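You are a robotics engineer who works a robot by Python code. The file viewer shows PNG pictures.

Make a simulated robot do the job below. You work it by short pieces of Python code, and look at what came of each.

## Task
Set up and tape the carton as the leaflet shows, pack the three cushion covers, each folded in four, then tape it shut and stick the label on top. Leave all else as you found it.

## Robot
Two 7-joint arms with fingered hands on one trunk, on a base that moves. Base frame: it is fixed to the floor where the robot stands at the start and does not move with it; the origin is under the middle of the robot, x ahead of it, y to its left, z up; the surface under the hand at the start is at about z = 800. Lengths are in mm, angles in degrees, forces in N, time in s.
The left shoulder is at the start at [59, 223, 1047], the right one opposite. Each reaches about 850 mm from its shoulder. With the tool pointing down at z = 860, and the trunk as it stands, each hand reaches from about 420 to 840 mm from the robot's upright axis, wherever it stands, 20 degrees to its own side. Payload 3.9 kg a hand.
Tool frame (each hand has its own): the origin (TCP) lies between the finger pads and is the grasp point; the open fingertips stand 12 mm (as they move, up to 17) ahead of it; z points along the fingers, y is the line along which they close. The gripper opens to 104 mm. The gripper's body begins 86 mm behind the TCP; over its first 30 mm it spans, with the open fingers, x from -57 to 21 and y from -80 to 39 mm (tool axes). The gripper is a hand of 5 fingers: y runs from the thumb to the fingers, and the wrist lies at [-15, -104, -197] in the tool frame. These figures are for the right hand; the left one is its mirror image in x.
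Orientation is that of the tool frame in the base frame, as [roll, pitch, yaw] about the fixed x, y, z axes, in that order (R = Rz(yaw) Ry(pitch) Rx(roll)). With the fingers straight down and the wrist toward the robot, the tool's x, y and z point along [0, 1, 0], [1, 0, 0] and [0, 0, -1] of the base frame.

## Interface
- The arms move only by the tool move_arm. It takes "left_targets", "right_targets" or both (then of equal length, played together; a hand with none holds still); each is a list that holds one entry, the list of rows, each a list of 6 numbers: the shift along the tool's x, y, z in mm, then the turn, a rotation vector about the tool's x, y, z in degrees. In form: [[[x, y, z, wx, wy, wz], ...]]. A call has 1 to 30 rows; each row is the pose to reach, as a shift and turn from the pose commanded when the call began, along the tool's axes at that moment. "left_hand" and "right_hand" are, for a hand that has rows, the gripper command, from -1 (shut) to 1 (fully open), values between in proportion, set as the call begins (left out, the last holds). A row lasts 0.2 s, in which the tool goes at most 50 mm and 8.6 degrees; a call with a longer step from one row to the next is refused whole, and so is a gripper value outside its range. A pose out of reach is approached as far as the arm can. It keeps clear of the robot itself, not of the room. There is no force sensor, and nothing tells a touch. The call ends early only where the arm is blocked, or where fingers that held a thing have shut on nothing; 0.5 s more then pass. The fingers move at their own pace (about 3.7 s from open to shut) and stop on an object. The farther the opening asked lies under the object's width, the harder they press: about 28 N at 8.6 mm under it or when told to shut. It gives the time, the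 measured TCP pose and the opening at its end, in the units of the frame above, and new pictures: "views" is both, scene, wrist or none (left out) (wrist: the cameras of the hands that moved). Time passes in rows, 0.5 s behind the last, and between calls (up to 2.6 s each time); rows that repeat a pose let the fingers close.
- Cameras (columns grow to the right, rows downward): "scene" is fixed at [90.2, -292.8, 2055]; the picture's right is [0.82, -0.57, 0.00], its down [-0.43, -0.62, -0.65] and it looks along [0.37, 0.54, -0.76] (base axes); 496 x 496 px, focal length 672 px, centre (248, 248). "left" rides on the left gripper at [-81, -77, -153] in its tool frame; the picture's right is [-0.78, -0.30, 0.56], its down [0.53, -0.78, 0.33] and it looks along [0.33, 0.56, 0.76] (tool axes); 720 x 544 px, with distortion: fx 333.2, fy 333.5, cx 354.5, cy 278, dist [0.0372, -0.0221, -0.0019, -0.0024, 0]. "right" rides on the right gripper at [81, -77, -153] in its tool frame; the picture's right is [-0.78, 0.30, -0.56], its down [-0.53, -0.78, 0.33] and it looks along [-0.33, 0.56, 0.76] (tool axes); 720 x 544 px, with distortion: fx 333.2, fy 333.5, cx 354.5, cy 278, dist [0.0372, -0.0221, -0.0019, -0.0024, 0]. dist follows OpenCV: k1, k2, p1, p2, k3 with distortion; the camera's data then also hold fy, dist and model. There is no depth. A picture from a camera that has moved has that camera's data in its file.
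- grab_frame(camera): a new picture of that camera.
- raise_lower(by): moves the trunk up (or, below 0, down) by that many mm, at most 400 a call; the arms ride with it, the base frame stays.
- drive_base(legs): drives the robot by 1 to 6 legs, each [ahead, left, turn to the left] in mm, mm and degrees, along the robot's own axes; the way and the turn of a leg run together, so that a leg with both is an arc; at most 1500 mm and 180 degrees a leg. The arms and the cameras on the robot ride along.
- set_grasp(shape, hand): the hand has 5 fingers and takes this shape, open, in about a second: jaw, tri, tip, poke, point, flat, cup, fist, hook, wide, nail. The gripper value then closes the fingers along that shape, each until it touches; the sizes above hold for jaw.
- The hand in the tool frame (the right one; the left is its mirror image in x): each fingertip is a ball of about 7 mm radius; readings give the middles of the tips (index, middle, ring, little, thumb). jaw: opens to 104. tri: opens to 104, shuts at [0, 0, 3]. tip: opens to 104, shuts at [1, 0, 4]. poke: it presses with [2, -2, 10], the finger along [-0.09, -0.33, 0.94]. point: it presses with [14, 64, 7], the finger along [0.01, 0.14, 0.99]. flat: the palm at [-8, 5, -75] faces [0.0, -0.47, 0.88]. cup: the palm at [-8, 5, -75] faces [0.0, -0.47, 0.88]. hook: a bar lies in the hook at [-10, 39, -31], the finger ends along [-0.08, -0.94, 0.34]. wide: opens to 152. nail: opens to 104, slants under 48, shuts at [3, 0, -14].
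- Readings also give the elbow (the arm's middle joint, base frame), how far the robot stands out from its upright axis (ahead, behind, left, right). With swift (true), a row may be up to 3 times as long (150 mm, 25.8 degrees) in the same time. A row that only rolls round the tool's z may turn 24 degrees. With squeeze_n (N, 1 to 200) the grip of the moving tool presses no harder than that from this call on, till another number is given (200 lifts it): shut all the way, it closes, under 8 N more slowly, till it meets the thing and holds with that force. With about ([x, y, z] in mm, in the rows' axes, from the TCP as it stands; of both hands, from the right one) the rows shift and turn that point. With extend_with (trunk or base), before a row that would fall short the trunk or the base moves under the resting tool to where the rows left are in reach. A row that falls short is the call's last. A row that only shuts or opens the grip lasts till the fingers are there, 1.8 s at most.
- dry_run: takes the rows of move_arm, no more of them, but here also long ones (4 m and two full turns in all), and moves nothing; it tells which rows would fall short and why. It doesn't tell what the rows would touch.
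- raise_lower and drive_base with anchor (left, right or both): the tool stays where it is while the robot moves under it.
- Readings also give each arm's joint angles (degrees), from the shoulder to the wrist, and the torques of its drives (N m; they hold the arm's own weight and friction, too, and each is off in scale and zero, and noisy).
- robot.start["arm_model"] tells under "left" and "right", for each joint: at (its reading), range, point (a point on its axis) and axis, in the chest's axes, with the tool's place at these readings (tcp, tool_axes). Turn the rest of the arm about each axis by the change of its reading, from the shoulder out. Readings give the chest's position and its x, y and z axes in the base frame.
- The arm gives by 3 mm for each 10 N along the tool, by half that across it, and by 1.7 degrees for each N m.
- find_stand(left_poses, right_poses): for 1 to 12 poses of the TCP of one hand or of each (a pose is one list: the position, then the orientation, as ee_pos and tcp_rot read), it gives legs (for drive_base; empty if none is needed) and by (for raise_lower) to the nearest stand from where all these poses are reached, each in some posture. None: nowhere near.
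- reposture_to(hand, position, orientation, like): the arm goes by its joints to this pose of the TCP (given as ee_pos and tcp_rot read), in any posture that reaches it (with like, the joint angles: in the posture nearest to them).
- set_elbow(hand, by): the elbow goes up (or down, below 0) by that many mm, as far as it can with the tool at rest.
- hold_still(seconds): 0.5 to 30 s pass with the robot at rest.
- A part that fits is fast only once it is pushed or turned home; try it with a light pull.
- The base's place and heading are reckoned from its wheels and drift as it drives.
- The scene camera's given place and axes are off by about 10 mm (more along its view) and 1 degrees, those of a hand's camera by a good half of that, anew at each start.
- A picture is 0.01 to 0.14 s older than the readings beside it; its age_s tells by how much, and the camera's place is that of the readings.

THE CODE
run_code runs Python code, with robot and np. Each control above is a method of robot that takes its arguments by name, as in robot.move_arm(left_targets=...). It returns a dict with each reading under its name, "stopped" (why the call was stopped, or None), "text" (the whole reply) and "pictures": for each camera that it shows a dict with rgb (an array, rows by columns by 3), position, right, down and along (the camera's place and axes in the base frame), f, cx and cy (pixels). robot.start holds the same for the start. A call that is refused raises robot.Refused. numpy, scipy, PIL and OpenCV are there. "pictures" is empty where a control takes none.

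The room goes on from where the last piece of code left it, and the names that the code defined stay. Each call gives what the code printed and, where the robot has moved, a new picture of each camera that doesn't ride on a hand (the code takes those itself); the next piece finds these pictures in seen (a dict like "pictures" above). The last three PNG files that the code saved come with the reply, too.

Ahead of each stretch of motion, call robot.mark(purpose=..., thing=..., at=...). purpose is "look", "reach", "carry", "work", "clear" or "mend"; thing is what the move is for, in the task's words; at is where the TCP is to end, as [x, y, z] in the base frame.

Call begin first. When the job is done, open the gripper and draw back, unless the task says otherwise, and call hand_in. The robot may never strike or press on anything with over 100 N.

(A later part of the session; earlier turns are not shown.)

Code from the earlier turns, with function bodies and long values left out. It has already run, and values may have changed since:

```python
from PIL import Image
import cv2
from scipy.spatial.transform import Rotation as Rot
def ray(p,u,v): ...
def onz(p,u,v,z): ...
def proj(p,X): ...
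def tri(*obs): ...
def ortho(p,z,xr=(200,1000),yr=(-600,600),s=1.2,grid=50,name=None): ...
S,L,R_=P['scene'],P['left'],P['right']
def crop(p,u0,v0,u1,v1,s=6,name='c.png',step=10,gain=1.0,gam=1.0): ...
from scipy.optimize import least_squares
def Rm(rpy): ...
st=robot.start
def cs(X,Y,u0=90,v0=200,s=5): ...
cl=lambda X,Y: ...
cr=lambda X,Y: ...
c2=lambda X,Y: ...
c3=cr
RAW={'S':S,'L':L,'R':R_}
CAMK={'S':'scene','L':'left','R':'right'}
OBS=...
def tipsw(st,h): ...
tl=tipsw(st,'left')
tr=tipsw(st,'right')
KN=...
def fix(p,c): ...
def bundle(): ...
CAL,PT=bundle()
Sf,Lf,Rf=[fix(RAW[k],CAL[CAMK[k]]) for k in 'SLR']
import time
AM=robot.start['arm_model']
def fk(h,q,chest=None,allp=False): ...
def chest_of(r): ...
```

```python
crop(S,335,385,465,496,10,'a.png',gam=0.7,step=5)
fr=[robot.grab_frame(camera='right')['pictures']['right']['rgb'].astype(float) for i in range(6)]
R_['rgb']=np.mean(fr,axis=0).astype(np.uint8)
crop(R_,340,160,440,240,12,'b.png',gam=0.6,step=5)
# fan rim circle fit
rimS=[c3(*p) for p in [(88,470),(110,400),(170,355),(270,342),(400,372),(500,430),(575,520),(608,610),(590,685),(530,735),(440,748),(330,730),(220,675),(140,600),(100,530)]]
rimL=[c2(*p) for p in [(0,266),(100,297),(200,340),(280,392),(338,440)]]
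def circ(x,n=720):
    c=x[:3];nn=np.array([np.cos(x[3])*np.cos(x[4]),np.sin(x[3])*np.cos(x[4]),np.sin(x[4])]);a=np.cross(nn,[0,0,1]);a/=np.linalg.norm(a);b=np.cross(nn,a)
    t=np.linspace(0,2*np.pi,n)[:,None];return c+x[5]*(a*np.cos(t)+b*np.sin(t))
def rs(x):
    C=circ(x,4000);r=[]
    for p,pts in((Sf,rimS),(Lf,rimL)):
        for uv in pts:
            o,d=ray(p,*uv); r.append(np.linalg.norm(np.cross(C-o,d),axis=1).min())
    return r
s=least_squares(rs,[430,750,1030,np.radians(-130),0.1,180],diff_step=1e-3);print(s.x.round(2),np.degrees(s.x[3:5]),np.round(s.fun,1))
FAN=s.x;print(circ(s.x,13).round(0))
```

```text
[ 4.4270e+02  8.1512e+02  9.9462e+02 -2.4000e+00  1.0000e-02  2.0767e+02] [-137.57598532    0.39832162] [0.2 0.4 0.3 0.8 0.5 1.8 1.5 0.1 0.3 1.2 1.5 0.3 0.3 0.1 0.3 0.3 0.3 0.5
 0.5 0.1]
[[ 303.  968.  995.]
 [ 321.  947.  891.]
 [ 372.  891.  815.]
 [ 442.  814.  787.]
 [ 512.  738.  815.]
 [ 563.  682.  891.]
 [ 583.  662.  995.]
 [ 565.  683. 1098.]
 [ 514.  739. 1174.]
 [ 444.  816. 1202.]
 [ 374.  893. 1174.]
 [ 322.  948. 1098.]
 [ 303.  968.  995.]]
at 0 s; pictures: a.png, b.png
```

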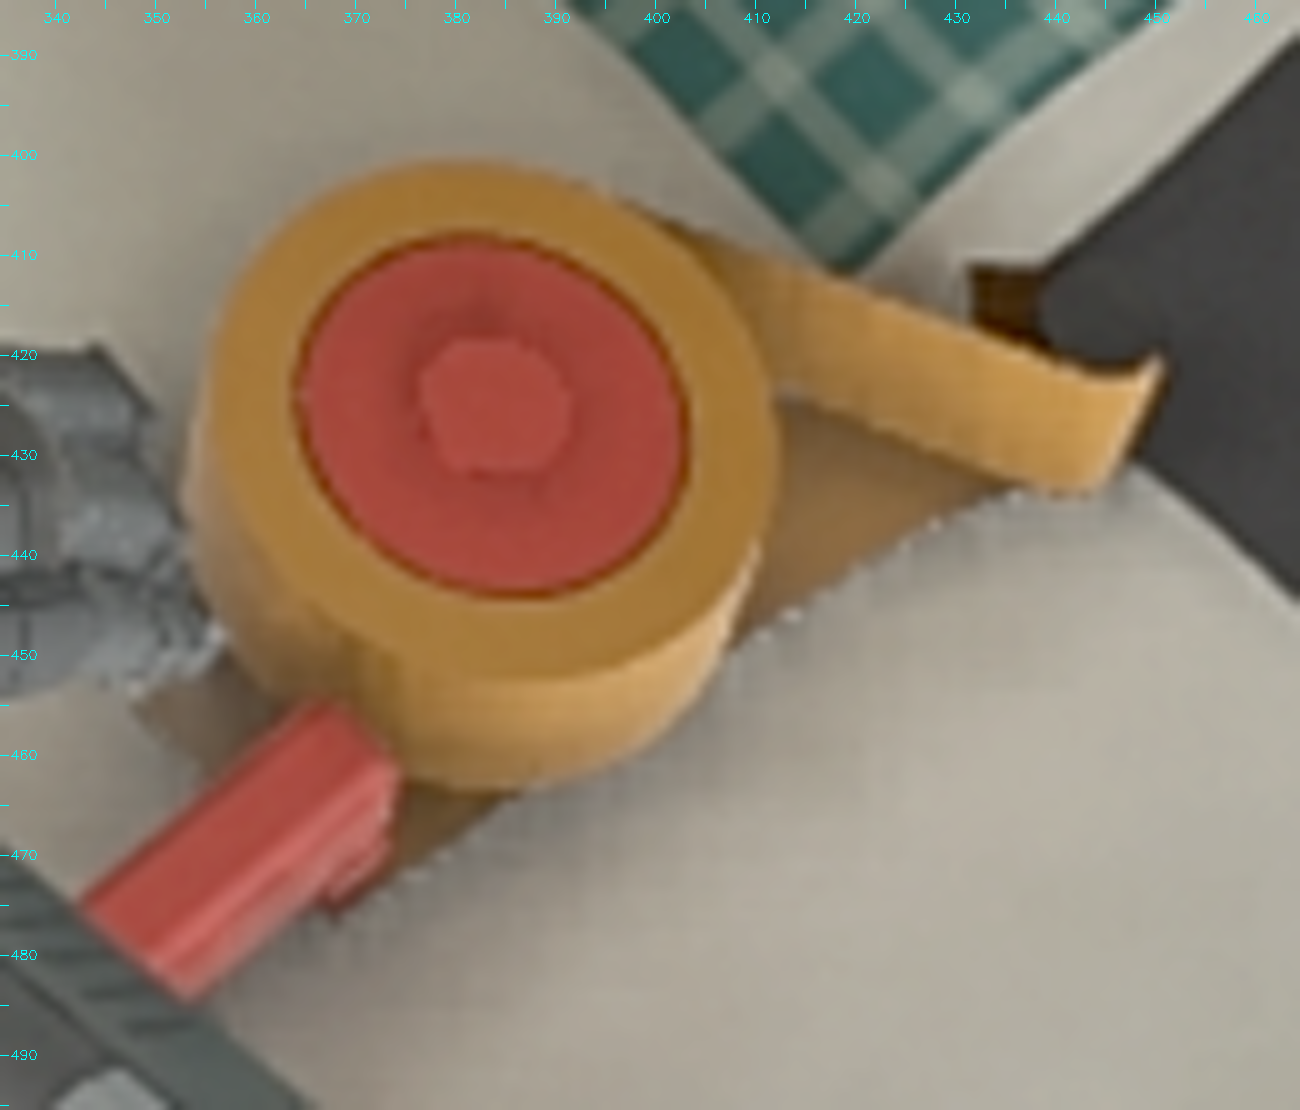

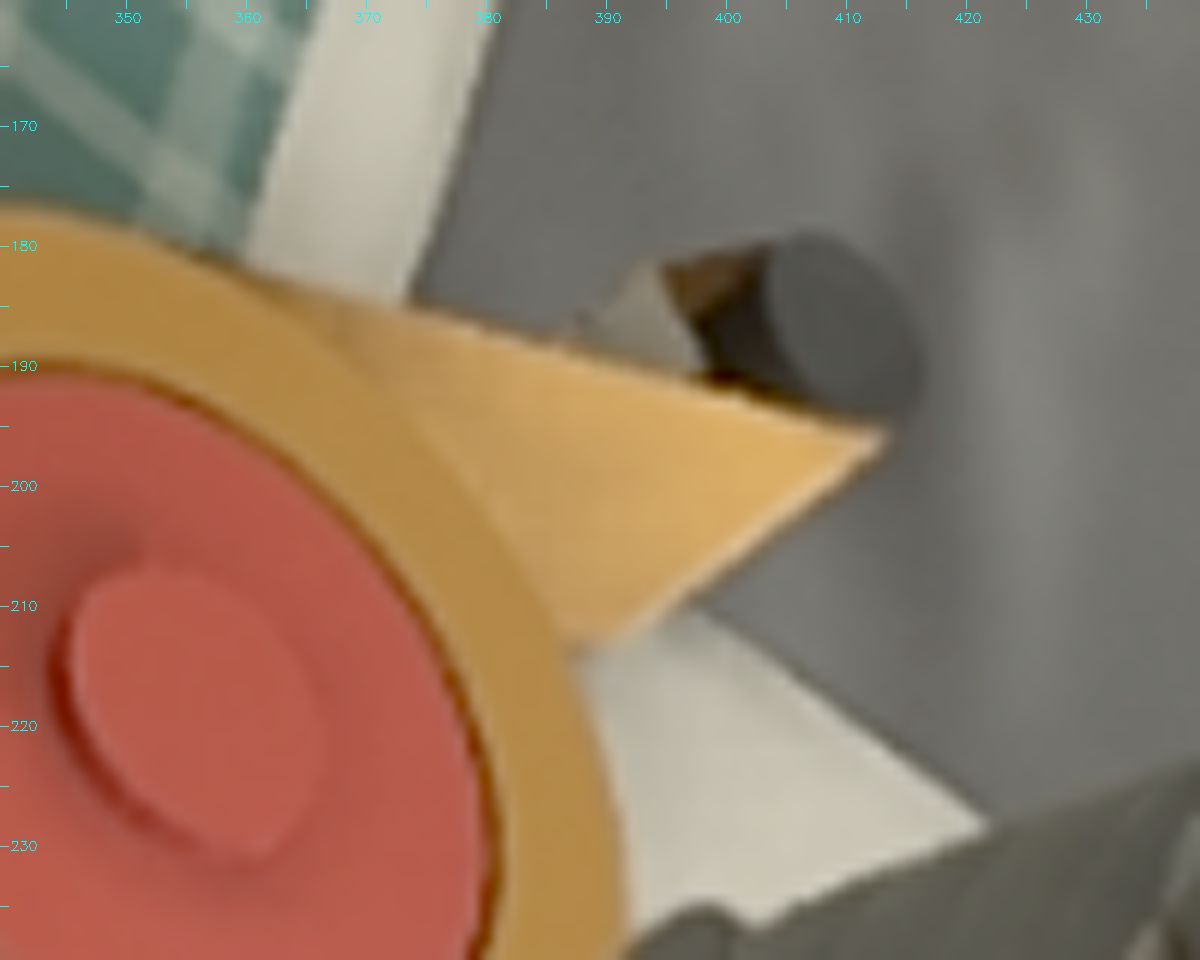

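```python
from scipy.spatial.transform import Slerp
from scipy.interpolate import PchipInterpolator
np.set_printoptions(suppress=True,precision=2,linewidth=160)
A_=np.array
def nrm(v): v=A_(v,float); return v/np.linalg.norm(v)
def Rz(a): return Rot.from_euler('z',a,degrees=True).as_matrix()
def Ry(a): return Rot.from_euler('y',a,degrees=True).as_matrix()
def Rx(a): return Rot.from_euler('x',a,degrees=True).as_matrix()
def Rax(ax,a): return Rot.from_rotvec(nrm(ax)*np.radians(a)).as_matrix()
def Rzy(z,y):
    z=nrm(z); y=A_(y,float); y=nrm(y-z*(y@z)); return np.stack([np.cross(y,z),y,z],1)
def rpy(R): return Rot.from_matrix(R).as_euler('xyz',degrees=True)
# table frame T (u depth, v left, z) -> reported base frame
TF={'o':A_([332.,0,0]),'R':Rz(7.7)}
def T2B(p,R=None):
    q=TF['o']+TF['R']@A_(p,float); return q if R is None else (q,TF['R']@R)
def B2T(p,R=None):
    q=TF['R'].T@(A_(p,float)-TF['o']); return q if R is None else (q,TF['R'].T@R)
DOWN=Rzy([0,0,-1],[1,0,0])
def ik(h,p,R,chest,q0,w=0.02):
    rg=A_(AM[h]['range']); q0=np.clip(A_(q0,float),rg[:,0]+.1,rg[:,1]-.1)
    def f(q):
        P_,Rt=fk(h,q,chest); return np.r_[P_-p,200*Rot.from_matrix(Rt@R.T).as_rotvec(),w*(q-q0)]
    s=least_squares(f,q0,bounds=(rg[:,0],rg[:,1])); return s.x,np.linalg.norm(s.fun[:6])
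def chest_at(x,y,hd,dz=0,pitch=9.87):
    return A_([x,y,1053.6+dz])+Rz(hd)@[21,4,0], Rz(hd)@Ry(pitch)
ch=chest_at(-110,270,7.7)
def chain(h,poses,ch,q0,n=6):
    q=A_(q0,float); prev=fk(h,q,ch)
    for p,R in poses:
        sl=Slerp([0,1],Rot.from_matrix([prev[1],R])); em=0
        for t in np.linspace(0,1,n+1)[1:]:
            q,e=ik(h,prev[0]+(p-prev[0])*t,sl(t).as_matrix(),ch,q); em=max(em,e)
        a=fk(h,q,ch,True); print(h,B2T(p).round(0),'err',round(em,1),round(e,1),'q',q.round(0),'elbow',B2T(a[2][3]).round(0),'wrist',B2T(a[2][5]).round(0)); prev=(p,R)
    return q
for n in 'ABCDEFGHIJ': print(n,B2T(PT[n]).round(0))
d=lambda a:A_([np.cos(np.radians(a)),np.sin(np.radians(a)),0])
chain('left',[T2B([-90,470,803],Rzy(d(-40),[0,0,1])),T2B([-25,420,803],Rzy(d(-40),[0,0,1])),T2B([60,470,945],Rzy(d(-60),d(30))),T2B([160,470,945],Rzy(d(-90),d(0)))],ch,st['left_joint angles'])
chain('right',[T2B([230,350,820],DOWN),T2B([110,310,820],Rz(-25)@DOWN),T2B([160,60,945],Rzy(d(90),d(0))),T2B([160,170,945],Rzy(d(90),d(0)))],ch,st['right_joint angles'])
print(robot.dry_run(right_targets=[[[0,50,0,0,0,0],[0,500,0,0,0,0]]]))
```

```text
A [105. 544. 805.]
B [ 80. 458. 802.]
C [ 59. 362. 798.]
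D [280. 503. 814.]
E [257. 417. 811.]
F [235. 317. 810.]
G [215. 228. 811.]
H [512. 449. 812.]
I [445. 173. 811.]
J [465. 260. 813.]
left [-90. 470. 803.] err 143.5 143.5 q [ 131.  147. -147.  139.  155.  -44. -110.] elbow [-564.  739.  895.] wrist [-262.  719.  868.]
left [-25. 420. 803.] err 190.1 190.1 q [ 141.  147. -147.  144.  136.  -37.  -86.] elbow [-533.  739.  859.] wrist [-235.  702.  902.]
left [ 60. 470. 945.] err 177.4 116.8 q [ 170.  147. -147.  144.   77.  -48.   70.] elbow [-417.  739.  790.] wrist [-179.  701.  972.]
left [160. 470. 945.] err 0.0 0.0 q [ 122.   53. -143.  101.   76.   39.  107.] elbow [-145.  806. 1110.] wrist [ 56. 667. 930.]
right [230. 350. 820.] err 0.0 0.0 q [ 105.    9. -104.   76. -118.   66. -103.] elbow [ -16.   73. 1074.] wrist [ 126.  335. 1017.]
right [110. 310. 820.] err 0.0 0.0 q [ 108.   13. -105.  103. -118.   92.  -63.] elbow [ -22.   48. 1090.] wrist [   9.  341. 1017.]
right [160.  60. 945.] err 0.0 0.0 q [  39.   61.  -26.   88.  -31.   42. -172.] elbow [-244. -177.  910.] wrist [  56. -137.  930.]
right [160. 170. 945.] err 0.0 0.0 q [  46.   56.  -39.  100.  -41.   24. -163.] elbow [-215. -160.  902.] wrist [ 56. -27. 930.]
{'stopped': None, 'text': 'right hand would fall short: row 2 (row 2: the arm is stretched; short by 211.0 mm and 0.0 degrees; no clear posture reaches the last pose from here; it does with the base 300.0 mm ahead and 0.0 to the left; with extend_with the robot looks for a place from which the rows are in reach)\nright fingertips at the last pose, as now bent (base frame): [[987.0, 78.0, 956.0], [988.0, 61.0, 955.0], [988.0, 44.0, 959.0], [986.0, 29.0, 978.0], [870.0, 72.0, 957.0]]', 'right hand would fall short': 'row 2 (row 2: the arm is stretched; short by 211.0 mm and 0.0 degrees; no clear posture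 reaches the last pose from here; it does with the base 300.0 mm ahead and 0.0 to the left; with extend_with the robot looks for a place from which the rows are in reach)', 'right fingertips at the last pose, as now bent (base frame)': [[987.0, 78.0, 956.0], [988.0, 61.0, 955.0], [988.0, 44.0, 959.0], [986.0, 29.0, 978.0], [870.0, 72.0, 957.0]], 'pictures': {}}
at 0 s; pictures: scene
```

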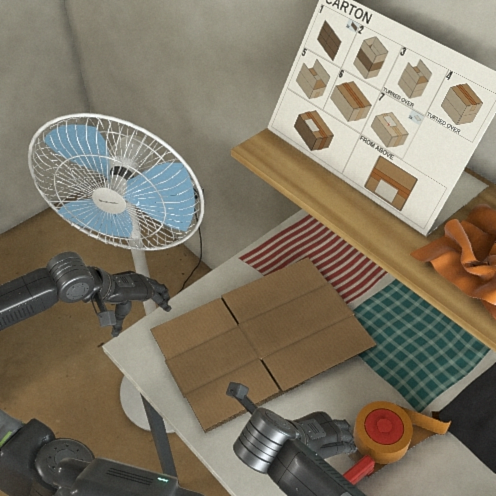

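```python
MD={}
for h in AM:
    m=AM[h]; ax=A_(m['axis']); ax/=np.linalg.norm(ax,axis=1)[:,None]
    K=A_([[[0,-a[2],a[1]],[a[2],0,-a[0]],[-a[1],a[0],0]] for a in ax])
    MD[h]=dict(ax=ax,K=K,K2=K@K,pt=A_(m['point']),at=A_(m['at']),tcp=A_(m['tcp']),Rt=Rot.from_matrix(A_(m['tool_axes']).T).as_matrix(),rg=A_(m['range']))
def fk(h,q,chest=None,allp=False):
    m=MD[h]; R,t=(np.eye(3),np.zeros(3)) if chest is None else (chest[1],chest[0])
    a=np.radians(A_(q)-m['at']); Rs=np.eye(3)+np.sin(a)[:,None,None]*m['K']+(1-np.cos(a))[:,None,None]*m['K2']
    pts=np.empty((7,3));axs=np.empty((7,3))
    for i in range(7):
        pts[i]=R@m['pt'][i]+t; axs[i]=R@m['ax'][i]; R=R@Rs[i]; t=pts[i]-R@m['pt'][i]
    return (R@m['tcp']+t,R@m['Rt'],pts,axs) if allp else (R@m['tcp']+t,R@m['Rt'])
def logR(R): return cv2.Rodrigues(np.ascontiguousarray(R))[0].ravel()
def ik(h,p,R,chest,q0,it=40,ns=0.6):
    rg=MD[h]['rg']; q=np.clip(A_(q0,float),rg[:,0],rg[:,1]); mid=rg.mean(1); hw=(rg[:,1]-rg[:,0])/2
    for k in range(it):
        P_,Rt,pts,axs=fk(h,q,chest,True)
        e=np.r_[p-P_,200*logR(R@Rt.T)]; en=np.linalg.norm(e)
        if en<0.05 and k>4: break
        J=np.vstack([np.cross(axs,P_-pts).T,200*axs.T])*np.pi/180
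        free=np.ones(7)
        for _ in range(2):
            Jf=J*free; Ji=Jf.T@np.linalg.inv(Jf@Jf.T+0.02*np.eye(6))
            dq=Ji@(e*min(1,80/max(en,1e-9)))
            if k<4: dq+=(np.eye(7)-Ji@Jf)@(-ns*8*((q-mid)/hw)**7*free)
            bad=((q+dq>rg[:,1])&(q>=rg[:,1]-1e-6))|((q+dq<rg[:,0])&(q<=rg[:,0]+1e-6))
            if not bad.any(): break
            free[bad]=0
        q=np.clip(q+dq*min(1,25/max(abs(dq).max(),1e-9)),rg[:,0],rg[:,1])
    P_,Rt=fk(h,q,chest)
    return q,np.linalg.norm(np.r_[p-P_,200*logR(R@Rt.T)])
def marg(h,q): rg=MD[h]['rg']; return np.minimum(q-rg[:,0],rg[:,1]-q).min()
def sols(h,p,R,ch,n=40,seed=0):
    rs=np.random.RandomState(seed); rg=MD[h]['rg']; out=[]
    for i in range(n):
        q,e=ik(h,p,R,ch,rg[:,0]+rs.rand(7)*(rg[:,1]-rg[:,0]),60)
        if e<1 and all(abs(q-o).max()>20 for o in out): out.append(q)
    return sorted(out,key=lambda q:-marg(h,q))
def chain(h,poses,ch,q0,n=8,pr=True):
    q=A_(q0,float); prev=fk(h,q,ch); worst=0; mm=99
    for p,R in poses:
        w=logR(R@prev[1].T); em=0;m1=99
        for t in np.linspace(0,1,n+1)[1:]:
            q,e=ik(h,prev[0]+(p-prev[0])*t,cv2.Rodrigues(w*t)[0]@prev[1],ch,q); em=max(em,e); m1=min(m1,marg(h,q))
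        a=fk(h,q,ch,True); worst=max(worst,em); mm=min(mm,m1)
        if pr: print(h,B2T(p).round(0),'err',round(em,1),'marg',round(m1),'q',q.round(0),'elb',B2T(a[2][3]).round(0),'wr',B2T(a[2][5]).round(0))
        prev=(p,R)
    return q,worst,mm
def best(h,poses,ch,k=2,n=40):
    c=[]
    for q in sols(h,*poses[0],ch,n):
        _,w,m=chain(h,poses[1:],ch,q,pr=False); c.append((round(w),-min(m,marg(h,q)),tuple(q)))
    c.sort()
    for w,m,q in c[:k]: print('--',w,round(-m)); chain(h,poses,ch,q)
    return [A_(x[2]) for x in c]
t0=time.time()
print('palm down')
best('left',[T2B([-70,450,803],Rzy(d(-40),[0,0,1])),T2B([-10,400,803],Rzy(d(-40),[0,0,1])),T2B([60,470,945],Rzy(d(-60),d(30))),T2B([160,470,945],Rzy(d(-90),d(0)))],ch)
print('palm up')
best('left',[T2B([-70,450,803],Rzy(d(-40),[0,0,-1])),T2B([-10,400,803],Rzy(d(-40),[0,0,-1])),T2B([0,400,945],Rzy(d(-60),d(30))),T2B([160,470,945],Rzy(d(-90),d(0)))],ch)
print('right')
best('right',[T2B([230,350,820],DOWN),T2B([110,310,820],Rz(-25)@DOWN),T2B([160,60,945],Rzy(d(90),d(0))),T2B([160,170,945],Rzy(d(90),d(0)))],ch,3)
print(time.time()-t0)
```

```text
palm down
-- 0 2
left [-70. 450. 803.] err 0.0 marg 14 q [  47.   58. -110.  115.   60.   85.  -36.] elb [-234.  820.  893.] wr [-212.  588.  699.]
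left [-10. 400. 803.] err 0.0 marg 30 q [ 44.  49. -97. 109.  64.  75. -34.] elb [-216.  788.  858.] wr [-152.  538.  699.]
left [ 60. 470. 945.] err 0.0 marg 2 q [ 60.  74. -78. 142. 145.  46.  11.] elb [-254.  860.  980.] wr [-129.  589.  930.]
left [160. 470. 945.] err 0.0 marg 6 q [ 39.  47. -26. 101. 116. -30.  33.] elb [-214.  786.  858.] wr [ 56. 667. 930.]
-- 0 2
left [-70. 450. 803.] err 0.0 marg 29 q [ 28.  60. -87. 115.  53.  76. -30.] elb [-283.  824.  875.] wr [-212.  588.  699.]
left [-10. 400. 803.] err 0.0 marg 30 q [ 32.  49. -82. 109.  57.  67. -30.] elb [-254.  787.  838.] wr [-152.  538.  699.]
left [ 60. 470. 945.] err 0.0 marg 2 q [ 47.  72. -63. 142. 147.  44.   6.] elb [-265.  858.  960.] wr [-129.  589.  930.]
left [160. 470. 945.] err 0.0 marg 6 q [ 43.  52. -34. 101. 126. -25.  27.] elb [-211.  803.  882.] wr [ 56. 667. 930.]
palm up
right
-- 0 4
right [230. 350. 820.] err 0.0 marg 33 q [ 96.  10. -89.  76.  51. -75.  71.] elb [ -17.   68. 1023.] wr [ 126.  335. 1017.]
right [110. 310. 820.] err 0.0 marg 14 q [  98.   15.  -94.  103.   53. -101.  111.] elb [ -21.   40. 1037.] wr [   9.  341. 1017.]
right [160.  60. 945.] err 0.0 marg 4 q [ 46.  66. -38.  88. 160. -40.   0.] elb [-243. -188.  937.] wr [  56. -137.  930.]
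right [160. 170. 945.] err 0.0 marg 9 q [ 42.  52. -31. 100. 127. -28.  25.] elb [-218. -148.  879.] wr [ 56. -27. 930.]
-- 0 2
right [230. 350. 820.] err 0.0 marg 29 q [ 83.   8. -69.  76.  36. -85.  60.] elb [-27.  80. 957.] wr [ 126.  335. 1017.]
right [110. 310. 820.] err 0.0 marg 4 q [  85.   14.  -79.  103.   40. -111.  101.] elb [-30.  44. 966.] wr [   9.  341. 1017.]
right [160.  60. 945.] err 0.0 marg 15 q [ 39.  60. -25.  88. 148. -43.   9.] elb [-244. -175.  908.] wr [  56. -137.  930.]
right [160. 170. 945.] err 0.0 marg 21 q [ 39.  50. -26. 100. 122. -31.  29.] elb [-219. -139.  865.] wr [ 56. -27. 930.]
-- 0 1
right [230. 350. 820.] err 0.0 marg 32 q [ 103.    9. -101.   76. -120.   68. -104.] elb [ -16.   71. 1063.] wr [ 126.  335. 1017.]
right [110. 310. 820.] err 0.0 marg 24 q [ 109.   13. -105.  103. -118.   91.  -63.] elb [ -22.   48. 1091.] wr [   9.  341. 1017.]
right [160.  60. 945.] err 0.0 marg 1 q [  38.   60.  -24.   88.  -33.   43. -171.] elb [-244. -174.  905.] wr [  56. -137.  930.]
right [160. 170. 945.] err 0.0 marg 5 q [  37.   46.  -20.  100.  -65.   35. -147.] elb [-219. -125.  847.] wr [ 56. -27. 930.]
1.395094394683838
at 0 s; pictures: none, as the robot has not moved
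```

```python
CMD={}; LAST={'r':robot.start}
def meas(h,r=None):
    r=r or LAST['r']; return A_(r[h+'_ee_pos'],float),Rm(r[h+'_tcp_rot'])
def sync(r=None,hs=('left','right')):
    if r is not None: LAST['r']=r
    for h in hs: CMD[h]=meas(h)
sync(robot.start)
def cur(h): return B2T(*CMD[h])
def mT(h,r=None): return B2T(*meas(h,r))
def expR(w): return cv2.Rodrigues(A_(w,float))[0]
def curve(start,wps,smooth=True):
    ps=[start[0]]+[A_(w[0],float) for w in wps]; Rs=[start[1]]+[w[1] for w in wps]
    s=[0]
    for i in range(len(wps)): s.append(s[-1]+max(np.linalg.norm(ps[i+1]-ps[i]),5.4*np.degrees(np.linalg.norm(logR(Rs[i+1]@Rs[i].T))),1e-3))
    return ps,Rs,A_(s)
def mkf(ps,Rs,s,smooth):
    Q=Rot.from_matrix(Rs).as_quat()
    for i in range(1,len(Q)):
        if Q[i]@Q[i-1]<0: Q[i]*=-1
    if smooth and len(ps)>2:
        fp=PchipInterpolator(s,A_(ps)); fq=PchipInterpolator(s,Q)
        return lambda t:(fp(t),Rot.from_quat(fq(t)).as_matrix())
    sl=Slerp(s,Rot.from_matrix(Rs)); P3=A_(ps)
    return lambda t:(A_([np.interp(t,s,P3[:,k]) for k in range(3)]),sl(min(t,s[-1])).as_matrix())
def plan(W,v=38,w=7,smooth=True,nmin=1,starts=None):
    C={h:curve((starts or {}).get(h) or cur(h),W[h]) for h in W}
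    if len(C)==2 and len(W['left'])==len(W['right']):
        s=np.r_[0,np.cumsum(np.maximum(np.diff(C['left'][2]),np.diff(C['right'][2])))]
        C={h:(C[h][0],C[h][1],s) for h in C}
    F={h:mkf(C[h][0],C[h][1],C[h][2]/C[h][2][-1],smooth) for h in C}
    ts=np.linspace(0,1,301); cost=np.zeros(300)
    for h in F:
        X=[F[h](t) for t in ts]
        cost=np.maximum(cost,[max(np.linalg.norm(X[i+1][0]-X[i][0])/v,np.degrees(np.linalg.norm(logR(X[i+1][1]@X[i][1].T)))/w) for i in range(300)])
    cc=np.r_[0,np.cumsum(cost+1e-9)]; n=max(int(np.ceil(cc[-1])),nmin)
    if n>=4 and v>15: st_=np.ones(n+1); st_[0]=st_[-1]=0.5
    else: st_=np.ones(n)
    tt=np.interp(np.cumsum(st_)/st_.sum()*cc[-1],cc,ts)
    return {h:[F[h](t) for t in tt] for h in F}
def rows(h,poses):
    p0,R0=CMD[h]; out=[]
    for p,R in poses:
        p,R=T2B(p,R); out.append([float(x) for x in np.r_[R0.T@(p-p0),np.degrees(logR(R0.T@R))]])
    return [out]
def report(hs=('left','right')):
    r=LAST['r']
    for h in hs:
        p,R=mT(h); pc,Rc=cur(h)
        print(h[0].upper(),'p',p.round(1),'dp',(p-pc).round(1),'dr',np.degrees(logR(R@Rc.T)).round(1),'w',r[h+'_width'],'q',A_(r[h+'_joint angles']).round(0),'tq',A_(r[h+'_joint torques']).round(1))
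    if r.get('stopped'): print('STOPPED:',r['stopped'])
def play(PL,lh=None,rh=None,check=True,quiet=False,**kw):
    n=len(next(iter(PL.values()))); k=int(np.ceil(n/30)); sz=int(np.ceil(n/k))
    for i in range(0,n,sz):
        a={h+'_targets':rows(h,PL[h][i:i+sz]) for h in PL}
        if check:
            dr=robot.dry_run(**a)
            if 'would fall short' in dr['text'] and any('would fall short' in k_ for k_ in dr): print(dr['text']); raise RuntimeError('dry run')
        if lh is not None and i==0: a['left_hand']=lh
        if rh is not None and i==0: a['right_hand']=rh
        r=robot.move_arm(**a,**kw); LAST['r']=r
        for h in PL: CMD[h]=T2B(*PL[h][min(i+sz,n)-1])
        if r['stopped'] or 'short' in r['text']:
            report(PL.keys()); print(r['text'][:600]); sync(r,PL.keys()); raise RuntimeError('stopped')
    if not quiet: report(PL.keys())
    return r
def go(L=None,R=None,v=38,w=7,smooth=True,nmin=1,hold=0,dry=False,**kw):
    W={}
    if L is not None: W['left']=[L] if isinstance(L,tuple) else L
    if R is not None: W['right']=[R] if isinstance(R,tuple) else R
    PL=plan(W,v,w,smooth,nmin)
    for h in PL: PL[h]+= [PL[h][-1]]*hold
    if dry:
        n=len(next(iter(PL.values()))); idx=np.unique(np.linspace(0,n-1,min(n,30)).round().astype(int))
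        print(n,'rows:',robot.dry_run(**{h+'_targets':rows(h,[PL[h][i] for i in idx]) for h in PL})['text'][:700]); return PL
    return play(PL,**kw)
def mark(purpose,thing,p): robot.mark(purpose=purpose,thing=thing,at=[float(x) for x in T2B(p)])
def cam(c,raw=False):
    p=robot.grab_frame(camera=c)['pictures'][c]
    if raw: return p
    q=fix(p,CAL[c]); q['raw']=p
    M=np.stack([q['right'],q['down'],q['along']],1)
    if c=='scene': pos,M=TF0['R'].T@(q['position']-TF0['o']),TF0['R'].T@M
    else: pos,M=B2T(q['position'],M)
    q['position']=pos; q['right'],q['down'],q['along']=M.T; return q
TF0=dict(TF)
def save(p,name,s=1.5,gam=0.85):
    im=(255*(p['rgb']/255.)**gam).astype(np.uint8)
    Image.fromarray(cv2.resize(im,None,fx=s,fy=s,interpolation=cv2.INTER_CUBIC)).save(name)
def stand():
    x,y,hd=LAST['r']['robot x, y, heading']; return B2T([x,y,0])[:2].round(1),round(hd-np.degrees(np.arctan2(TF['R'][1,0],TF['R'][0,0])),1)
def drive_to(u,v,hd=0,**kw):
    (u0,v0),h0=stand(); dh=hd-h0; dl=Rz(-(h0+dh/2))@[u-u0,v-v0,0]/np.sinc(np.radians(dh/2)/np.pi)
    r=robot.drive_base(legs=[[float(dl[0]),float(dl[1]),float(dh)]],**kw); sync(r); print('stand',stand(),r['stopped']); return r
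mark('reach','carton',[273,363,900])
r=drive_to(-440,330); report()
print(r['text'])
```

```text
stand (array([-434.4,  334. ]), np.float64(0.3)) None
L p [-107.3  839.1  925.1] dp [0. 0. 0.] dr [0. 0. 0.] w 103.7 q [ 75. 121. -61. 121. 102. -53.   4.] tq [ 0.4  5.8  7.2 -2.  -0.   0.8 -0.1]
R p [ -6.3 407.  958.9] dp [0. 0. 0.] dr [0. 0. 0.] w 103.7 q [ 123.    7.  -91.  109. -104.   92.  -79.] tq [11.4  1.5  6.7 -2.2 -0.4  0.3 -0. ]
t: 2.8
left_ee_pos: [113.2, 817.2, 925.1]
left_tcp_rot: [179.9, 0.1, 98.2]
left_width: 103.7
left_shape: jaw
left_fingertips: [[-5.7, 58.1, 2.7], [10.8, 59.2, 4.1], [27.9, 60.0, -0.4], [42.1, 57.1, -18.8], [-0.3, -59.3, 2.2]]
left_joint angles: [75.0, 120.9, -61.2, 120.6, 102.2, -52.7, 3.5]
left_joint torques: [0.43, 5.8, 7.16, -1.96, -0.05, 0.83, -0.13]
left_elbow: [-292.0, 767.0, 1120.0]
right_ee_pos: [271.2, 402.5, 958.9]
right_tcp_rot: [-179.9, 0.1, 98.3]
right_width: 103.7
right_shape: jaw
right_fingertips: [[5.9, 58.8, 2.5], [-11.1, 59.1, 3.6], [-28.4, 58.8, 0.3], [-42.8, 57.2, -19.1], [0.1, -59.4, 2.5]]
right_joint angles: [123.2, 7.4, -90.9, 108.7, -103.5, 91.8, -78.9]
right_joint torques: [11.42, 1.51, 6.7, -2.17, -0.42, 0.31, -0.04]
right_elbow: [247.0, 78.0, 1177.0]
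trunk travel left (down, up): [-172.0, 219.0]
robot x, y, heading: [-143.2, 272.8, 8.0]
stands out: [510.0, 420.0, 580.0, 300.0]
chest position: [-124.1, 275.1, 1053.7]
chest axes: [[0.9752, 0.1403, -0.1714], [-0.1428, 0.9897, -0.0021], [0.1693, 0.0265, 0.9852]]
at 3 s; pictures: scene
```

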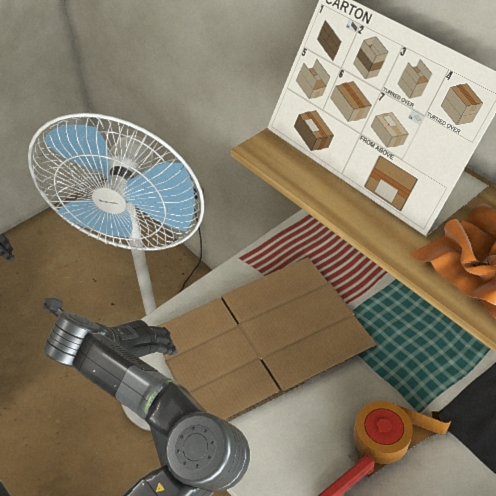

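```python
S2,L2,R2=cam('scene'),cam('left'),cam('right'); st2=LAST['r']
def overlay(p,pts,name,s=2,gam=0.85,lines=()):
    im=cv2.resize((255*(p['rgb']/255.)**gam).astype(np.uint8),None,fx=s,fy=s,interpolation=cv2.INTER_CUBIC)
    for n,X in pts.items():
        if (A_(X)-p['position'])@p['along']<10: continue
        u,v=((proj(p,X)[0]+.5)*s).round().astype(int)
        if abs(u)<5000 and abs(v)<5000: cv2.circle(im,(int(u),int(v)),3,(0,255,255),-1); cv2.putText(im,str(n),(int(u)+5,int(v)-5),0,0.55,(0,255,255),1)
    for ln in lines:
        X=A_(ln,float); X=np.vstack([np.linspace(X[i],X[i+1],12) for i in range(len(X)-1)])
        D=X-p['position']; ok=(D@p['along'])>0.45*np.linalg.norm(D,axis=1)
        uv=((proj(p,X)+.5)*s)
        for i in range(len(X)-1):
            if ok[i] and ok[i+1]: cv2.line(im,tuple(int(x) for x in uv[i]),tuple(int(x) for x in uv[i+1]),(0,255,0),1,cv2.LINE_AA)
    if name: Image.fromarray(im).save(name)
    return im
PTT={n:B2T(X) for n,X in PT.items()}
overlay(R2,PTT,'a.png'); overlay(L2,PTT,'b.png')
```

```text
at 3 s; pictures: a.png, b.png
```

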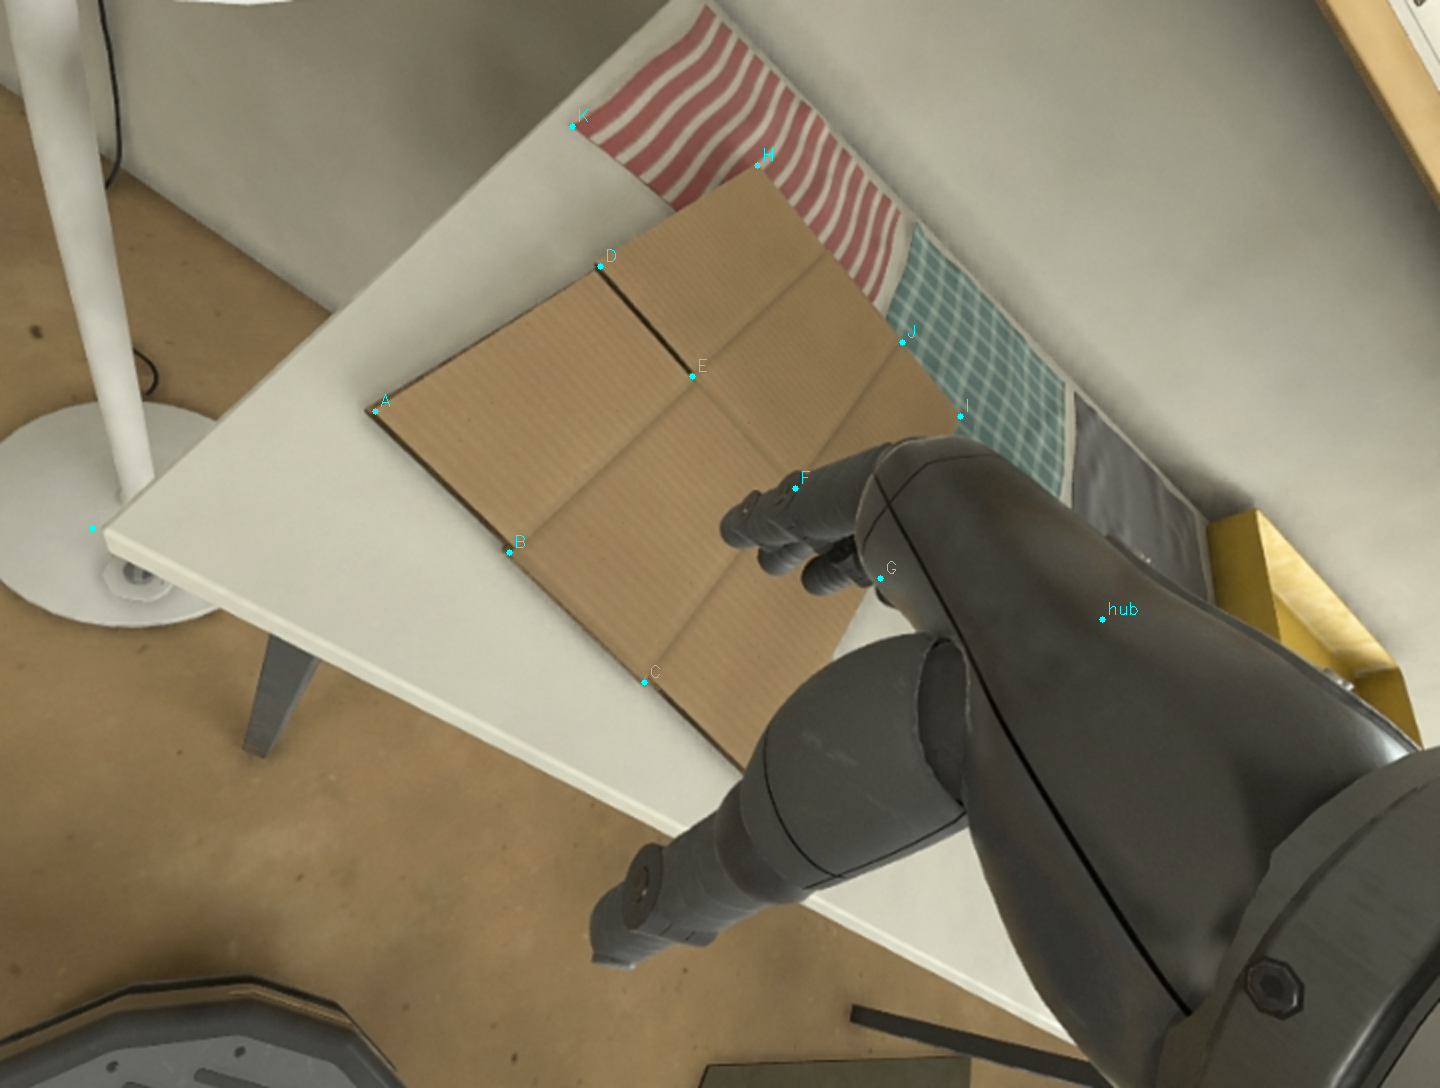

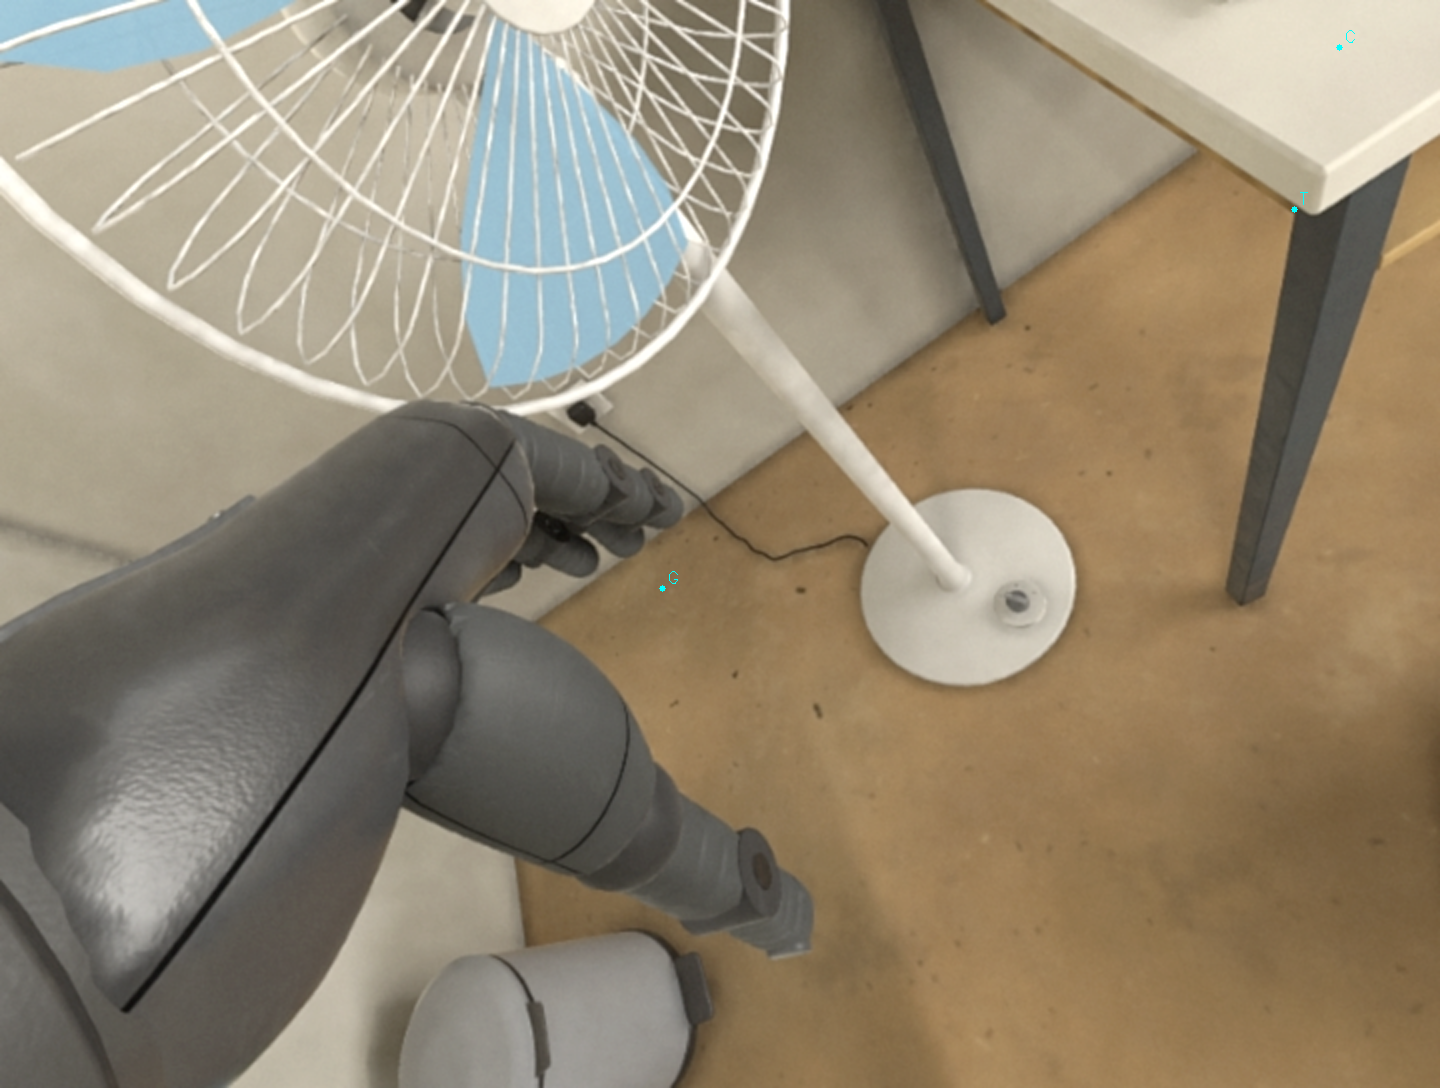

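```python
RAW['R2']=R2['raw'];CAMK['R2']='right';RAW['L2']=L2['raw'];CAMK['L2']='left'
DRK={'R2':0,'L2':0}
for n,uv in dict(A=(373,408),B=(506,548),C=(644,684),D=(597,264),E=(693,375),H=(757,166),I=(961,417),J=(903,342),K=(573,126),T=(105,530)).items(): OBS[n]['R2']=c2(*uv)
OBS['T']['L2']=c2(1324,167)
OBS['knob']={'R2':c2(138,572),'L2':c2(1017,600)}
OBS['redfl']={'R2':c2(706,4),'L':cl(75,341)}
OBS['grfr']={'R2':c2(1066,380),'R':cr(1171,247)}
OBS['gyfl']={'R2':c2(1074,393),'R':cr(1197,267)}
OBS['ybox']={'R2':c2(1256,509),'R':c2(1053,322)}
def drift(p,dv):
    q=dict(p); Rr=Rz(dv[2]); c=A_([-143,273,0.]); q['position']=c+Rr@(p['position']-c)+[dv[0],dv[1],0]
    for k in('right','down','along'): q[k]=Rr@p[k]
    return q
def bundle2():
    names=list(OBS)
    X0=np.array([tri(*[(RAW[k],*uv) for k,uv in OBS[n].items()])[0] for n in names])
    def res(x):
        C={'scene':x[:6],'left':x[6:12],'right':x[12:18]}; X=x[22:].reshape(-1,3); zt=x[21]
        cams={k:fix(RAW[k],C[CAMK[k]]) for k in RAW}
        for k in DRK: cams[k]=drift(cams[k],x[18:21])
        r=[C['scene']/[10,10,15,1,1,1],C['left']/[4,4,6,.6,.6,.6],C['right']/[4,4,6,.6,.6,.6],x[18:21]/[4,4,.4]]
        for n,Xi in zip(names,X):
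            for k,uv in OBS[n].items(): r.append((proj(cams[k],Xi)[0]-uv)/(0.5 if CAMK[k]=='scene' else 0.9))
            if n in('T',): r.append([(Xi[2]-zt+1)/1.5])
            if n in('K','redfl','grfr','gyfl'): r.append([(Xi[2]-zt-2)/2])
            if n in 'ABC': r.append([(Xi[2]-zt-6)/1.5])
        for k,Xi,uv,w in KN: r.append((proj(cams[k],Xi)[0]-uv)/w)
        return np.concatenate(r)
    s=least_squares(res,np.r_[np.zeros(21),799,X0.ravel()],loss='soft_l1',f_scale=2)
    sd=np.sqrt(np.diag(np.linalg.inv(s.jac.T@s.jac)))
    CAL={'scene':s.x[:6],'left':s.x[6:12],'right':s.x[12:18]}
    print({k:v.round(2) for k,v in CAL.items()},s.cost,'drift,zt',s.x[18:22],sd[18:22])
    PT=dict(zip(names,s.x[22:].reshape(-1,3)))
    for i,n in enumerate(names): print(n,B2T(PT[n]).round(1),sd[22+3*i:25+3*i].round(1))
    return CAL,PT,s.x[18:22]
CAL,PT,DV=bundle2()
R2=cam('right')
print([onz(R2,*c2(*uv),DV[3]).round(1) for uv in [(105,530),(400,686),(680,830),(1060,1027),(400,252),(670,0)]])
```

```text
{'scene': array([-7.74,  5.85, -5.22,  0.49, -0.93,  0.57]), 'left': array([ 1.27,  0.09,  6.28, -0.62,  0.76,  0.16]), 'right': array([ 2.56, -2.2 ,  1.93,  0.54, -0.36,  0.32])} 16.70719898168856 drift,zt [  0.37  -0.48   0.02 796.63] [1.24 2.2  0.16 2.99]
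A [106.1 545.4 803.1] [1.7 2.2 3.2]
B [ 80.5 458.7 802.2] [1.5 1.5 3.1]
C [ 57.5 362.8 801. ] [1.3 1.1 3. ]
D [280.8 504.1 811.9] [2.9 2.1 3.3]
E [256.7 417.7 811.1] [2.6 1.5 3.1]
F [234.6 317.  809.1] [2.2 1.3 2.8]
G [214.6 228.8 810. ] [2.1 1.2 3.1]
H [513.  449.8 810.1] [4.5 2.4 3.6]
I [443.7 173.5 810.5] [4.  1.6 3.3]
J [464.1 259.9 812.7] [4.1 1.7 3.3]
K [393.4 571.8 798.8] [3.7 2.9 3.2]
T [  2.6 585.3 797.2] [1.3 2.3 2.9]
hub [290.3  26.  852. ] [3.2 1.8 3.4]
knob [174.4 767.2  28.4] [ 6.   7.8 23.9]
redfl [683.5 564.7 798.6] [9.7 4.4 3.6]
grfr [678.2  -0.  798.7] [8.2 3.  3.5]
gyfl [677.3 -20.  798.5] [8.2 3.2 3.5]
ybox [ 688.  -328.3  853.4] [16.5 10.3  6.2]
[array([  2. , 585.6, 796.6]), array([  0.1, 466.3, 796.6]), array([  0. , 312.5, 796.6]), array([  0.9,  -4.5, 796.6]), array([202.3, 587.9, 796.6]), array([641. , 588.3, 796.6])]
at 3 s; pictures: none, as the robot has not moved
```

```python
ZT=797
RLp=Rzy(d(-40),[0,0,1]); Np=A_([-62,480,802.])
Lw=[(A_([-110,680,870]),Rzy(nrm(d(-22)+[0,0,-1]),[1,-0.4,1])),(Np-50*d(-40),RLp)]
Rw=[(A_([180,375,890]),Rz(7)@DOWN),(A_([249,368,826]),Rz(10)@DOWN)]
PL=go(L=Lw,R=Rw,dry=True)
```

```text
16 rows: left hand would fall short: row 11, 12, 13, 14, 15, 16 (row 11: joint 2, 3 at its end (1 is at the shoulder); short by 8.0 mm and 2.0 degrees; another posture of the arm reaches the last pose; with extend_with the robot looks for a place from which the rows are in reach)
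left fingertips at the last pose, as now bent (base frame): [[163.0, 487.0, 861.0], [173.0, 501.0, 862.0], [179.0, 517.0, 863.0], [171.0, 540.0, 860.0], [165.0, 493.0, 744.0]]
right fingertips at the last pose, as now bent (base frame): [[583.0, 421.0, 824.0], [589.0, 405.0, 823.0], [594.0, 388.0, 827.0], [596.0, 374.0, 846.0], [473.0, 379.0, 825.0]]
at 3 s; pictures: scene
```

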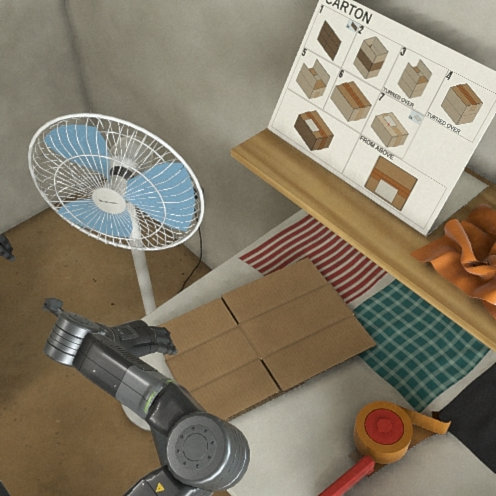

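```python
def qnow(h): return A_(LAST['r'][h+'_joint angles'])
def chn(): return chest_of(LAST['r'])
def hand_pts(h,p,R):
    sx=1 if h=='right' else -1
    S_=[('wrist',[-15,-104,-197],48),('neck',[-15,-70,-152],36),('palm',[-15,-20,-105],38),('kn1',[5,22,-78],17),('kn2',[-42,22,-80],17),('cam',[81,-77,-153],22),('thb',[3,-40,-85],22)]
    o=[(n,p+R@(A_(c)*[sx,1,1]),r) for n,c,r in S_]
    o+=[('tip%d'%i,p+R@A_(c),7) for i,c in enumerate(LAST['r'][h+'_fingertips'])]
    return o
def dbox(X,lo,hi): return np.linalg.norm(np.maximum(0,np.maximum(A_(lo)-X,X-A_(hi))))
FANc=B2T(FAN[:3]); FANn=TF0['R'].T@A_([np.cos(FAN[3]),np.sin(FAN[3]),0])
def dfan(X):
    D=X-FANc; a=abs(D@FANn); rr=np.sqrt(max(D@D-a*a,0)); return np.hypot(max(0,a-70*np.sqrt(max(0.05,1-(min(rr,208)/215)**2))),max(0,rr-210))
ENV={'table':lambda X:dbox(X,[0,-1200,ZT-27],[700,587,ZT]),'shelf':lambda X:dbox(X,[392,-1200,1112],[700,600,1400]),'fan':dfan,'leg':lambda X:dbox(X,[10,510,0],[80,580,780]),
 'gun':lambda X:min(dbox(X,[230,-35,ZT],[400,85,ZT+58]),dbox(X,[70,-20,ZT],[230,45,ZT+48]))}
def clear(h,q,ch=None,skip=()):
    p,R,pts,_=fk(h,q,ch or chn(),True); p,R=B2T(p,R); pts=[B2T(x) for x in pts]
    S_=hand_pts(h,p,R)+[('elbow',pts[3],60)]+[('fore',pts[4]+(pts[5]-pts[4])*t,48) for t in(0,.33,.66)]+[('upper',pts[2]+(pts[3]-pts[2])*.5,55)]
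    out={}
    for e,f in ENV.items():
        dd,n=min((f(X)-r,n) for n,X,r in S_ if not(e=='table' and n.startswith('tip') and 'tips' in skip)); out[e]=(int(dd),n)
    return p,out
def jpath(h,q1,n=9):
    q0=qnow(h)
    for t in np.linspace(0,1,n):
        p,o=clear(h,q0+(q1-q0)*t); print(p.round(0),{k:v for k,v in o.items() if v[0]<200})
pose=T2B(Np-55*d(-40),RLp)
q1,e=ik('left',*pose,chn(),[40,60,-95,115,57,80,-33]);print(q1,e)
jpath('left',q1)
```

```text
[ 36.86  67.25 -97.47 111.75  53.59  85.43 -23.16] 7.955704490585928e-06
[-108.  837.  927.] {'fan': (149, 'tip3')}
[-47. 821. 893.] {'fan': (92, 'tip3')}
[  1. 791. 859.] {'table': (192, 'tip0'), 'fan': (61, 'tip3')}
[ 30. 747. 828.] {'table': (137, 'tip0'), 'fan': (64, 'tip3'), 'leg': (150, 'tip0')}
[ 40. 694. 803.] {'table': (78, 'tip0'), 'fan': (96, 'tip3'), 'leg': (92, 'tip0')}
[ 29. 637. 787.] {'table': (28, 'tip0'), 'fan': (148, 'tip3'), 'leg': (46, 'tip0')}
[ -1. 583. 781.] {'table': (26, 'tip0'), 'leg': (29, 'tip4')}
[-48. 540. 787.] {'table': (48, 'tip2'), 'leg': (57, 'tip4')}
[-104.  515.  802.] {'table': (99, 'tip4'), 'leg': (105, 'tip4')}
at 3 s; pictures: none, as the robot has not moved
```

```python
pose=T2B(A_([-150,560,850]),RLp)
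q1,e=ik('left',*pose,chn(),[40,75,-95,115,57,80,-33]);print(q1,e)
jpath('left',q1)
for Lw in ([(A_([-90,760,800]),Rzy(nrm(d(-10)+[0,0,-.7]),[1,-0.2,1])),(A_([-110,640,800]),Rzy(d(-25),[0,0,1])),(Np-50*d(-40),RLp)],
           [(A_([-110,740,760]),Rzy(nrm(d(-20)+[0,0,-1.7]),[1,-0.4,1])),(A_([-120,600,770]),Rzy(d(-35)+[0,0,-.5],[0,0,1])),(Np-50*d(-40),RLp)]):
    PL=go(L=Lw,dry=True)
```

```text
[ 34.52  81.2  -99.17 121.06  49.39  90.01 -21.18] 8.04512341148659e-06
[-108.  837.  927.] {'fan': (149, 'tip3')}
[-55. 824. 894.] {'fan': (100, 'tip3')}
[-16. 797. 863.] {'table': (198, 'tip0'), 'fan': (74, 'tip3')}
[  6. 756. 836.] {'table': (147, 'tip0'), 'fan': (81, 'tip3'), 'leg': (161, 'tip0')}
[  9. 706. 816.] {'table': (94, 'tip0'), 'fan': (114, 'tip3'), 'leg': (109, 'tip0')}
[ -9. 654. 807.] {'table': (53, 'tip0'), 'fan': (165, 'tip3'), 'leg': (72, 'tip0')}
[-45. 607. 811.] {'table': (60, 'tip1'), 'leg': (78, 'tip4')}
[-94. 573. 826.] {'table': (93, 'tip4'), 'leg': (103, 'tip4')}
[-150.  560.  850.] {'table': (141, 'tip4'), 'leg': (151, 'tip4')}
18 rows: every row is in reach
left fingertips at the last pose, as now bent (base frame): [[163.0, 487.0, 861.0], [173.0, 501.0, 862.0], [179.0, 517.0, 863.0], [171.0, 540.0, 860.0], [165.0, 493.0, 744.0]]
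16 rows: left hand would fall short: row 10, 11, 12, 13, 14, 15, 16 (row 10: joint 2, 3 at its end (1 is at the shoulder); short by 20.0 mm and 5.0 degrees; another posture of the arm reaches the last pose; with extend_with the robot looks for a place from which the rows are in reach)
left fingertips at the last pose, as now bent (base frame): [[163.0, 487.0, 861.0], [173.0, 501.0, 862.0], [179.0, 517.0, 863.0], [171.0, 540.0, 860.0], [165.0, 493.0, 744.0]]
at 3 s; pictures: scene
```

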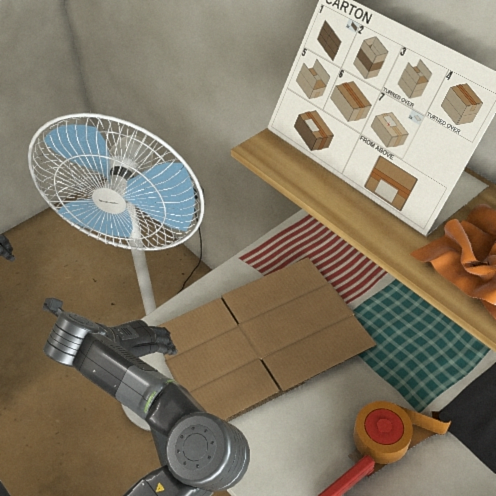

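```python
Lw=[(A_([-90,760,800]),Rzy(nrm(d(-10)+[0,0,-.7]),[1,-0.2,1])),(A_([-110,640,800]),Rzy(d(-25),[0,0,1])),(Np-50*d(-40),RLp)]
mark('reach','carton',[249,368,826])
r=go(L=Lw,R=Rw,lh=0.0)
print(B2T(r['left_elbow']),B2T(r['right_elbow']),r['chest position'])
R3,L3=cam('right'),cam('left'); PTT={n:B2T(X) for n,X in PT.items()}
overlay(R3,PTT,'a.png',1.5); overlay(L3,PTT,'b.png',1.2,lines=[[[0,0,ZT],[0,587,ZT],[300,587,ZT]]]);
```

```text
L p [-100.2  511.9  802.7] dp [ 0.1 -0.2  0.7] dr [ 0.1  0.1 -0. ] w 51.4 q [  54.   65. -118.  112.   59.   91.  -28.] tq [ 5.7  6.8  3.1  3.9 -0.4  0.8 -0. ]
R p [249.  367.4 827. ] dp [-0.  -0.6  1. ] dr [-0.2 -0.1  0. ] w 103.7 q [ 102.    5. -100.   59. -112.   58. -126.] tq [16.   0.2  6.6 -0.7 -0.2 -0.3 -0.1]
[-278.44  843.92  929.  ] [ -45.74  102.05 1059.  ] [-122.6, 274.7, 1053.6]
at 7 s; pictures: scene, a.png, b.png
```

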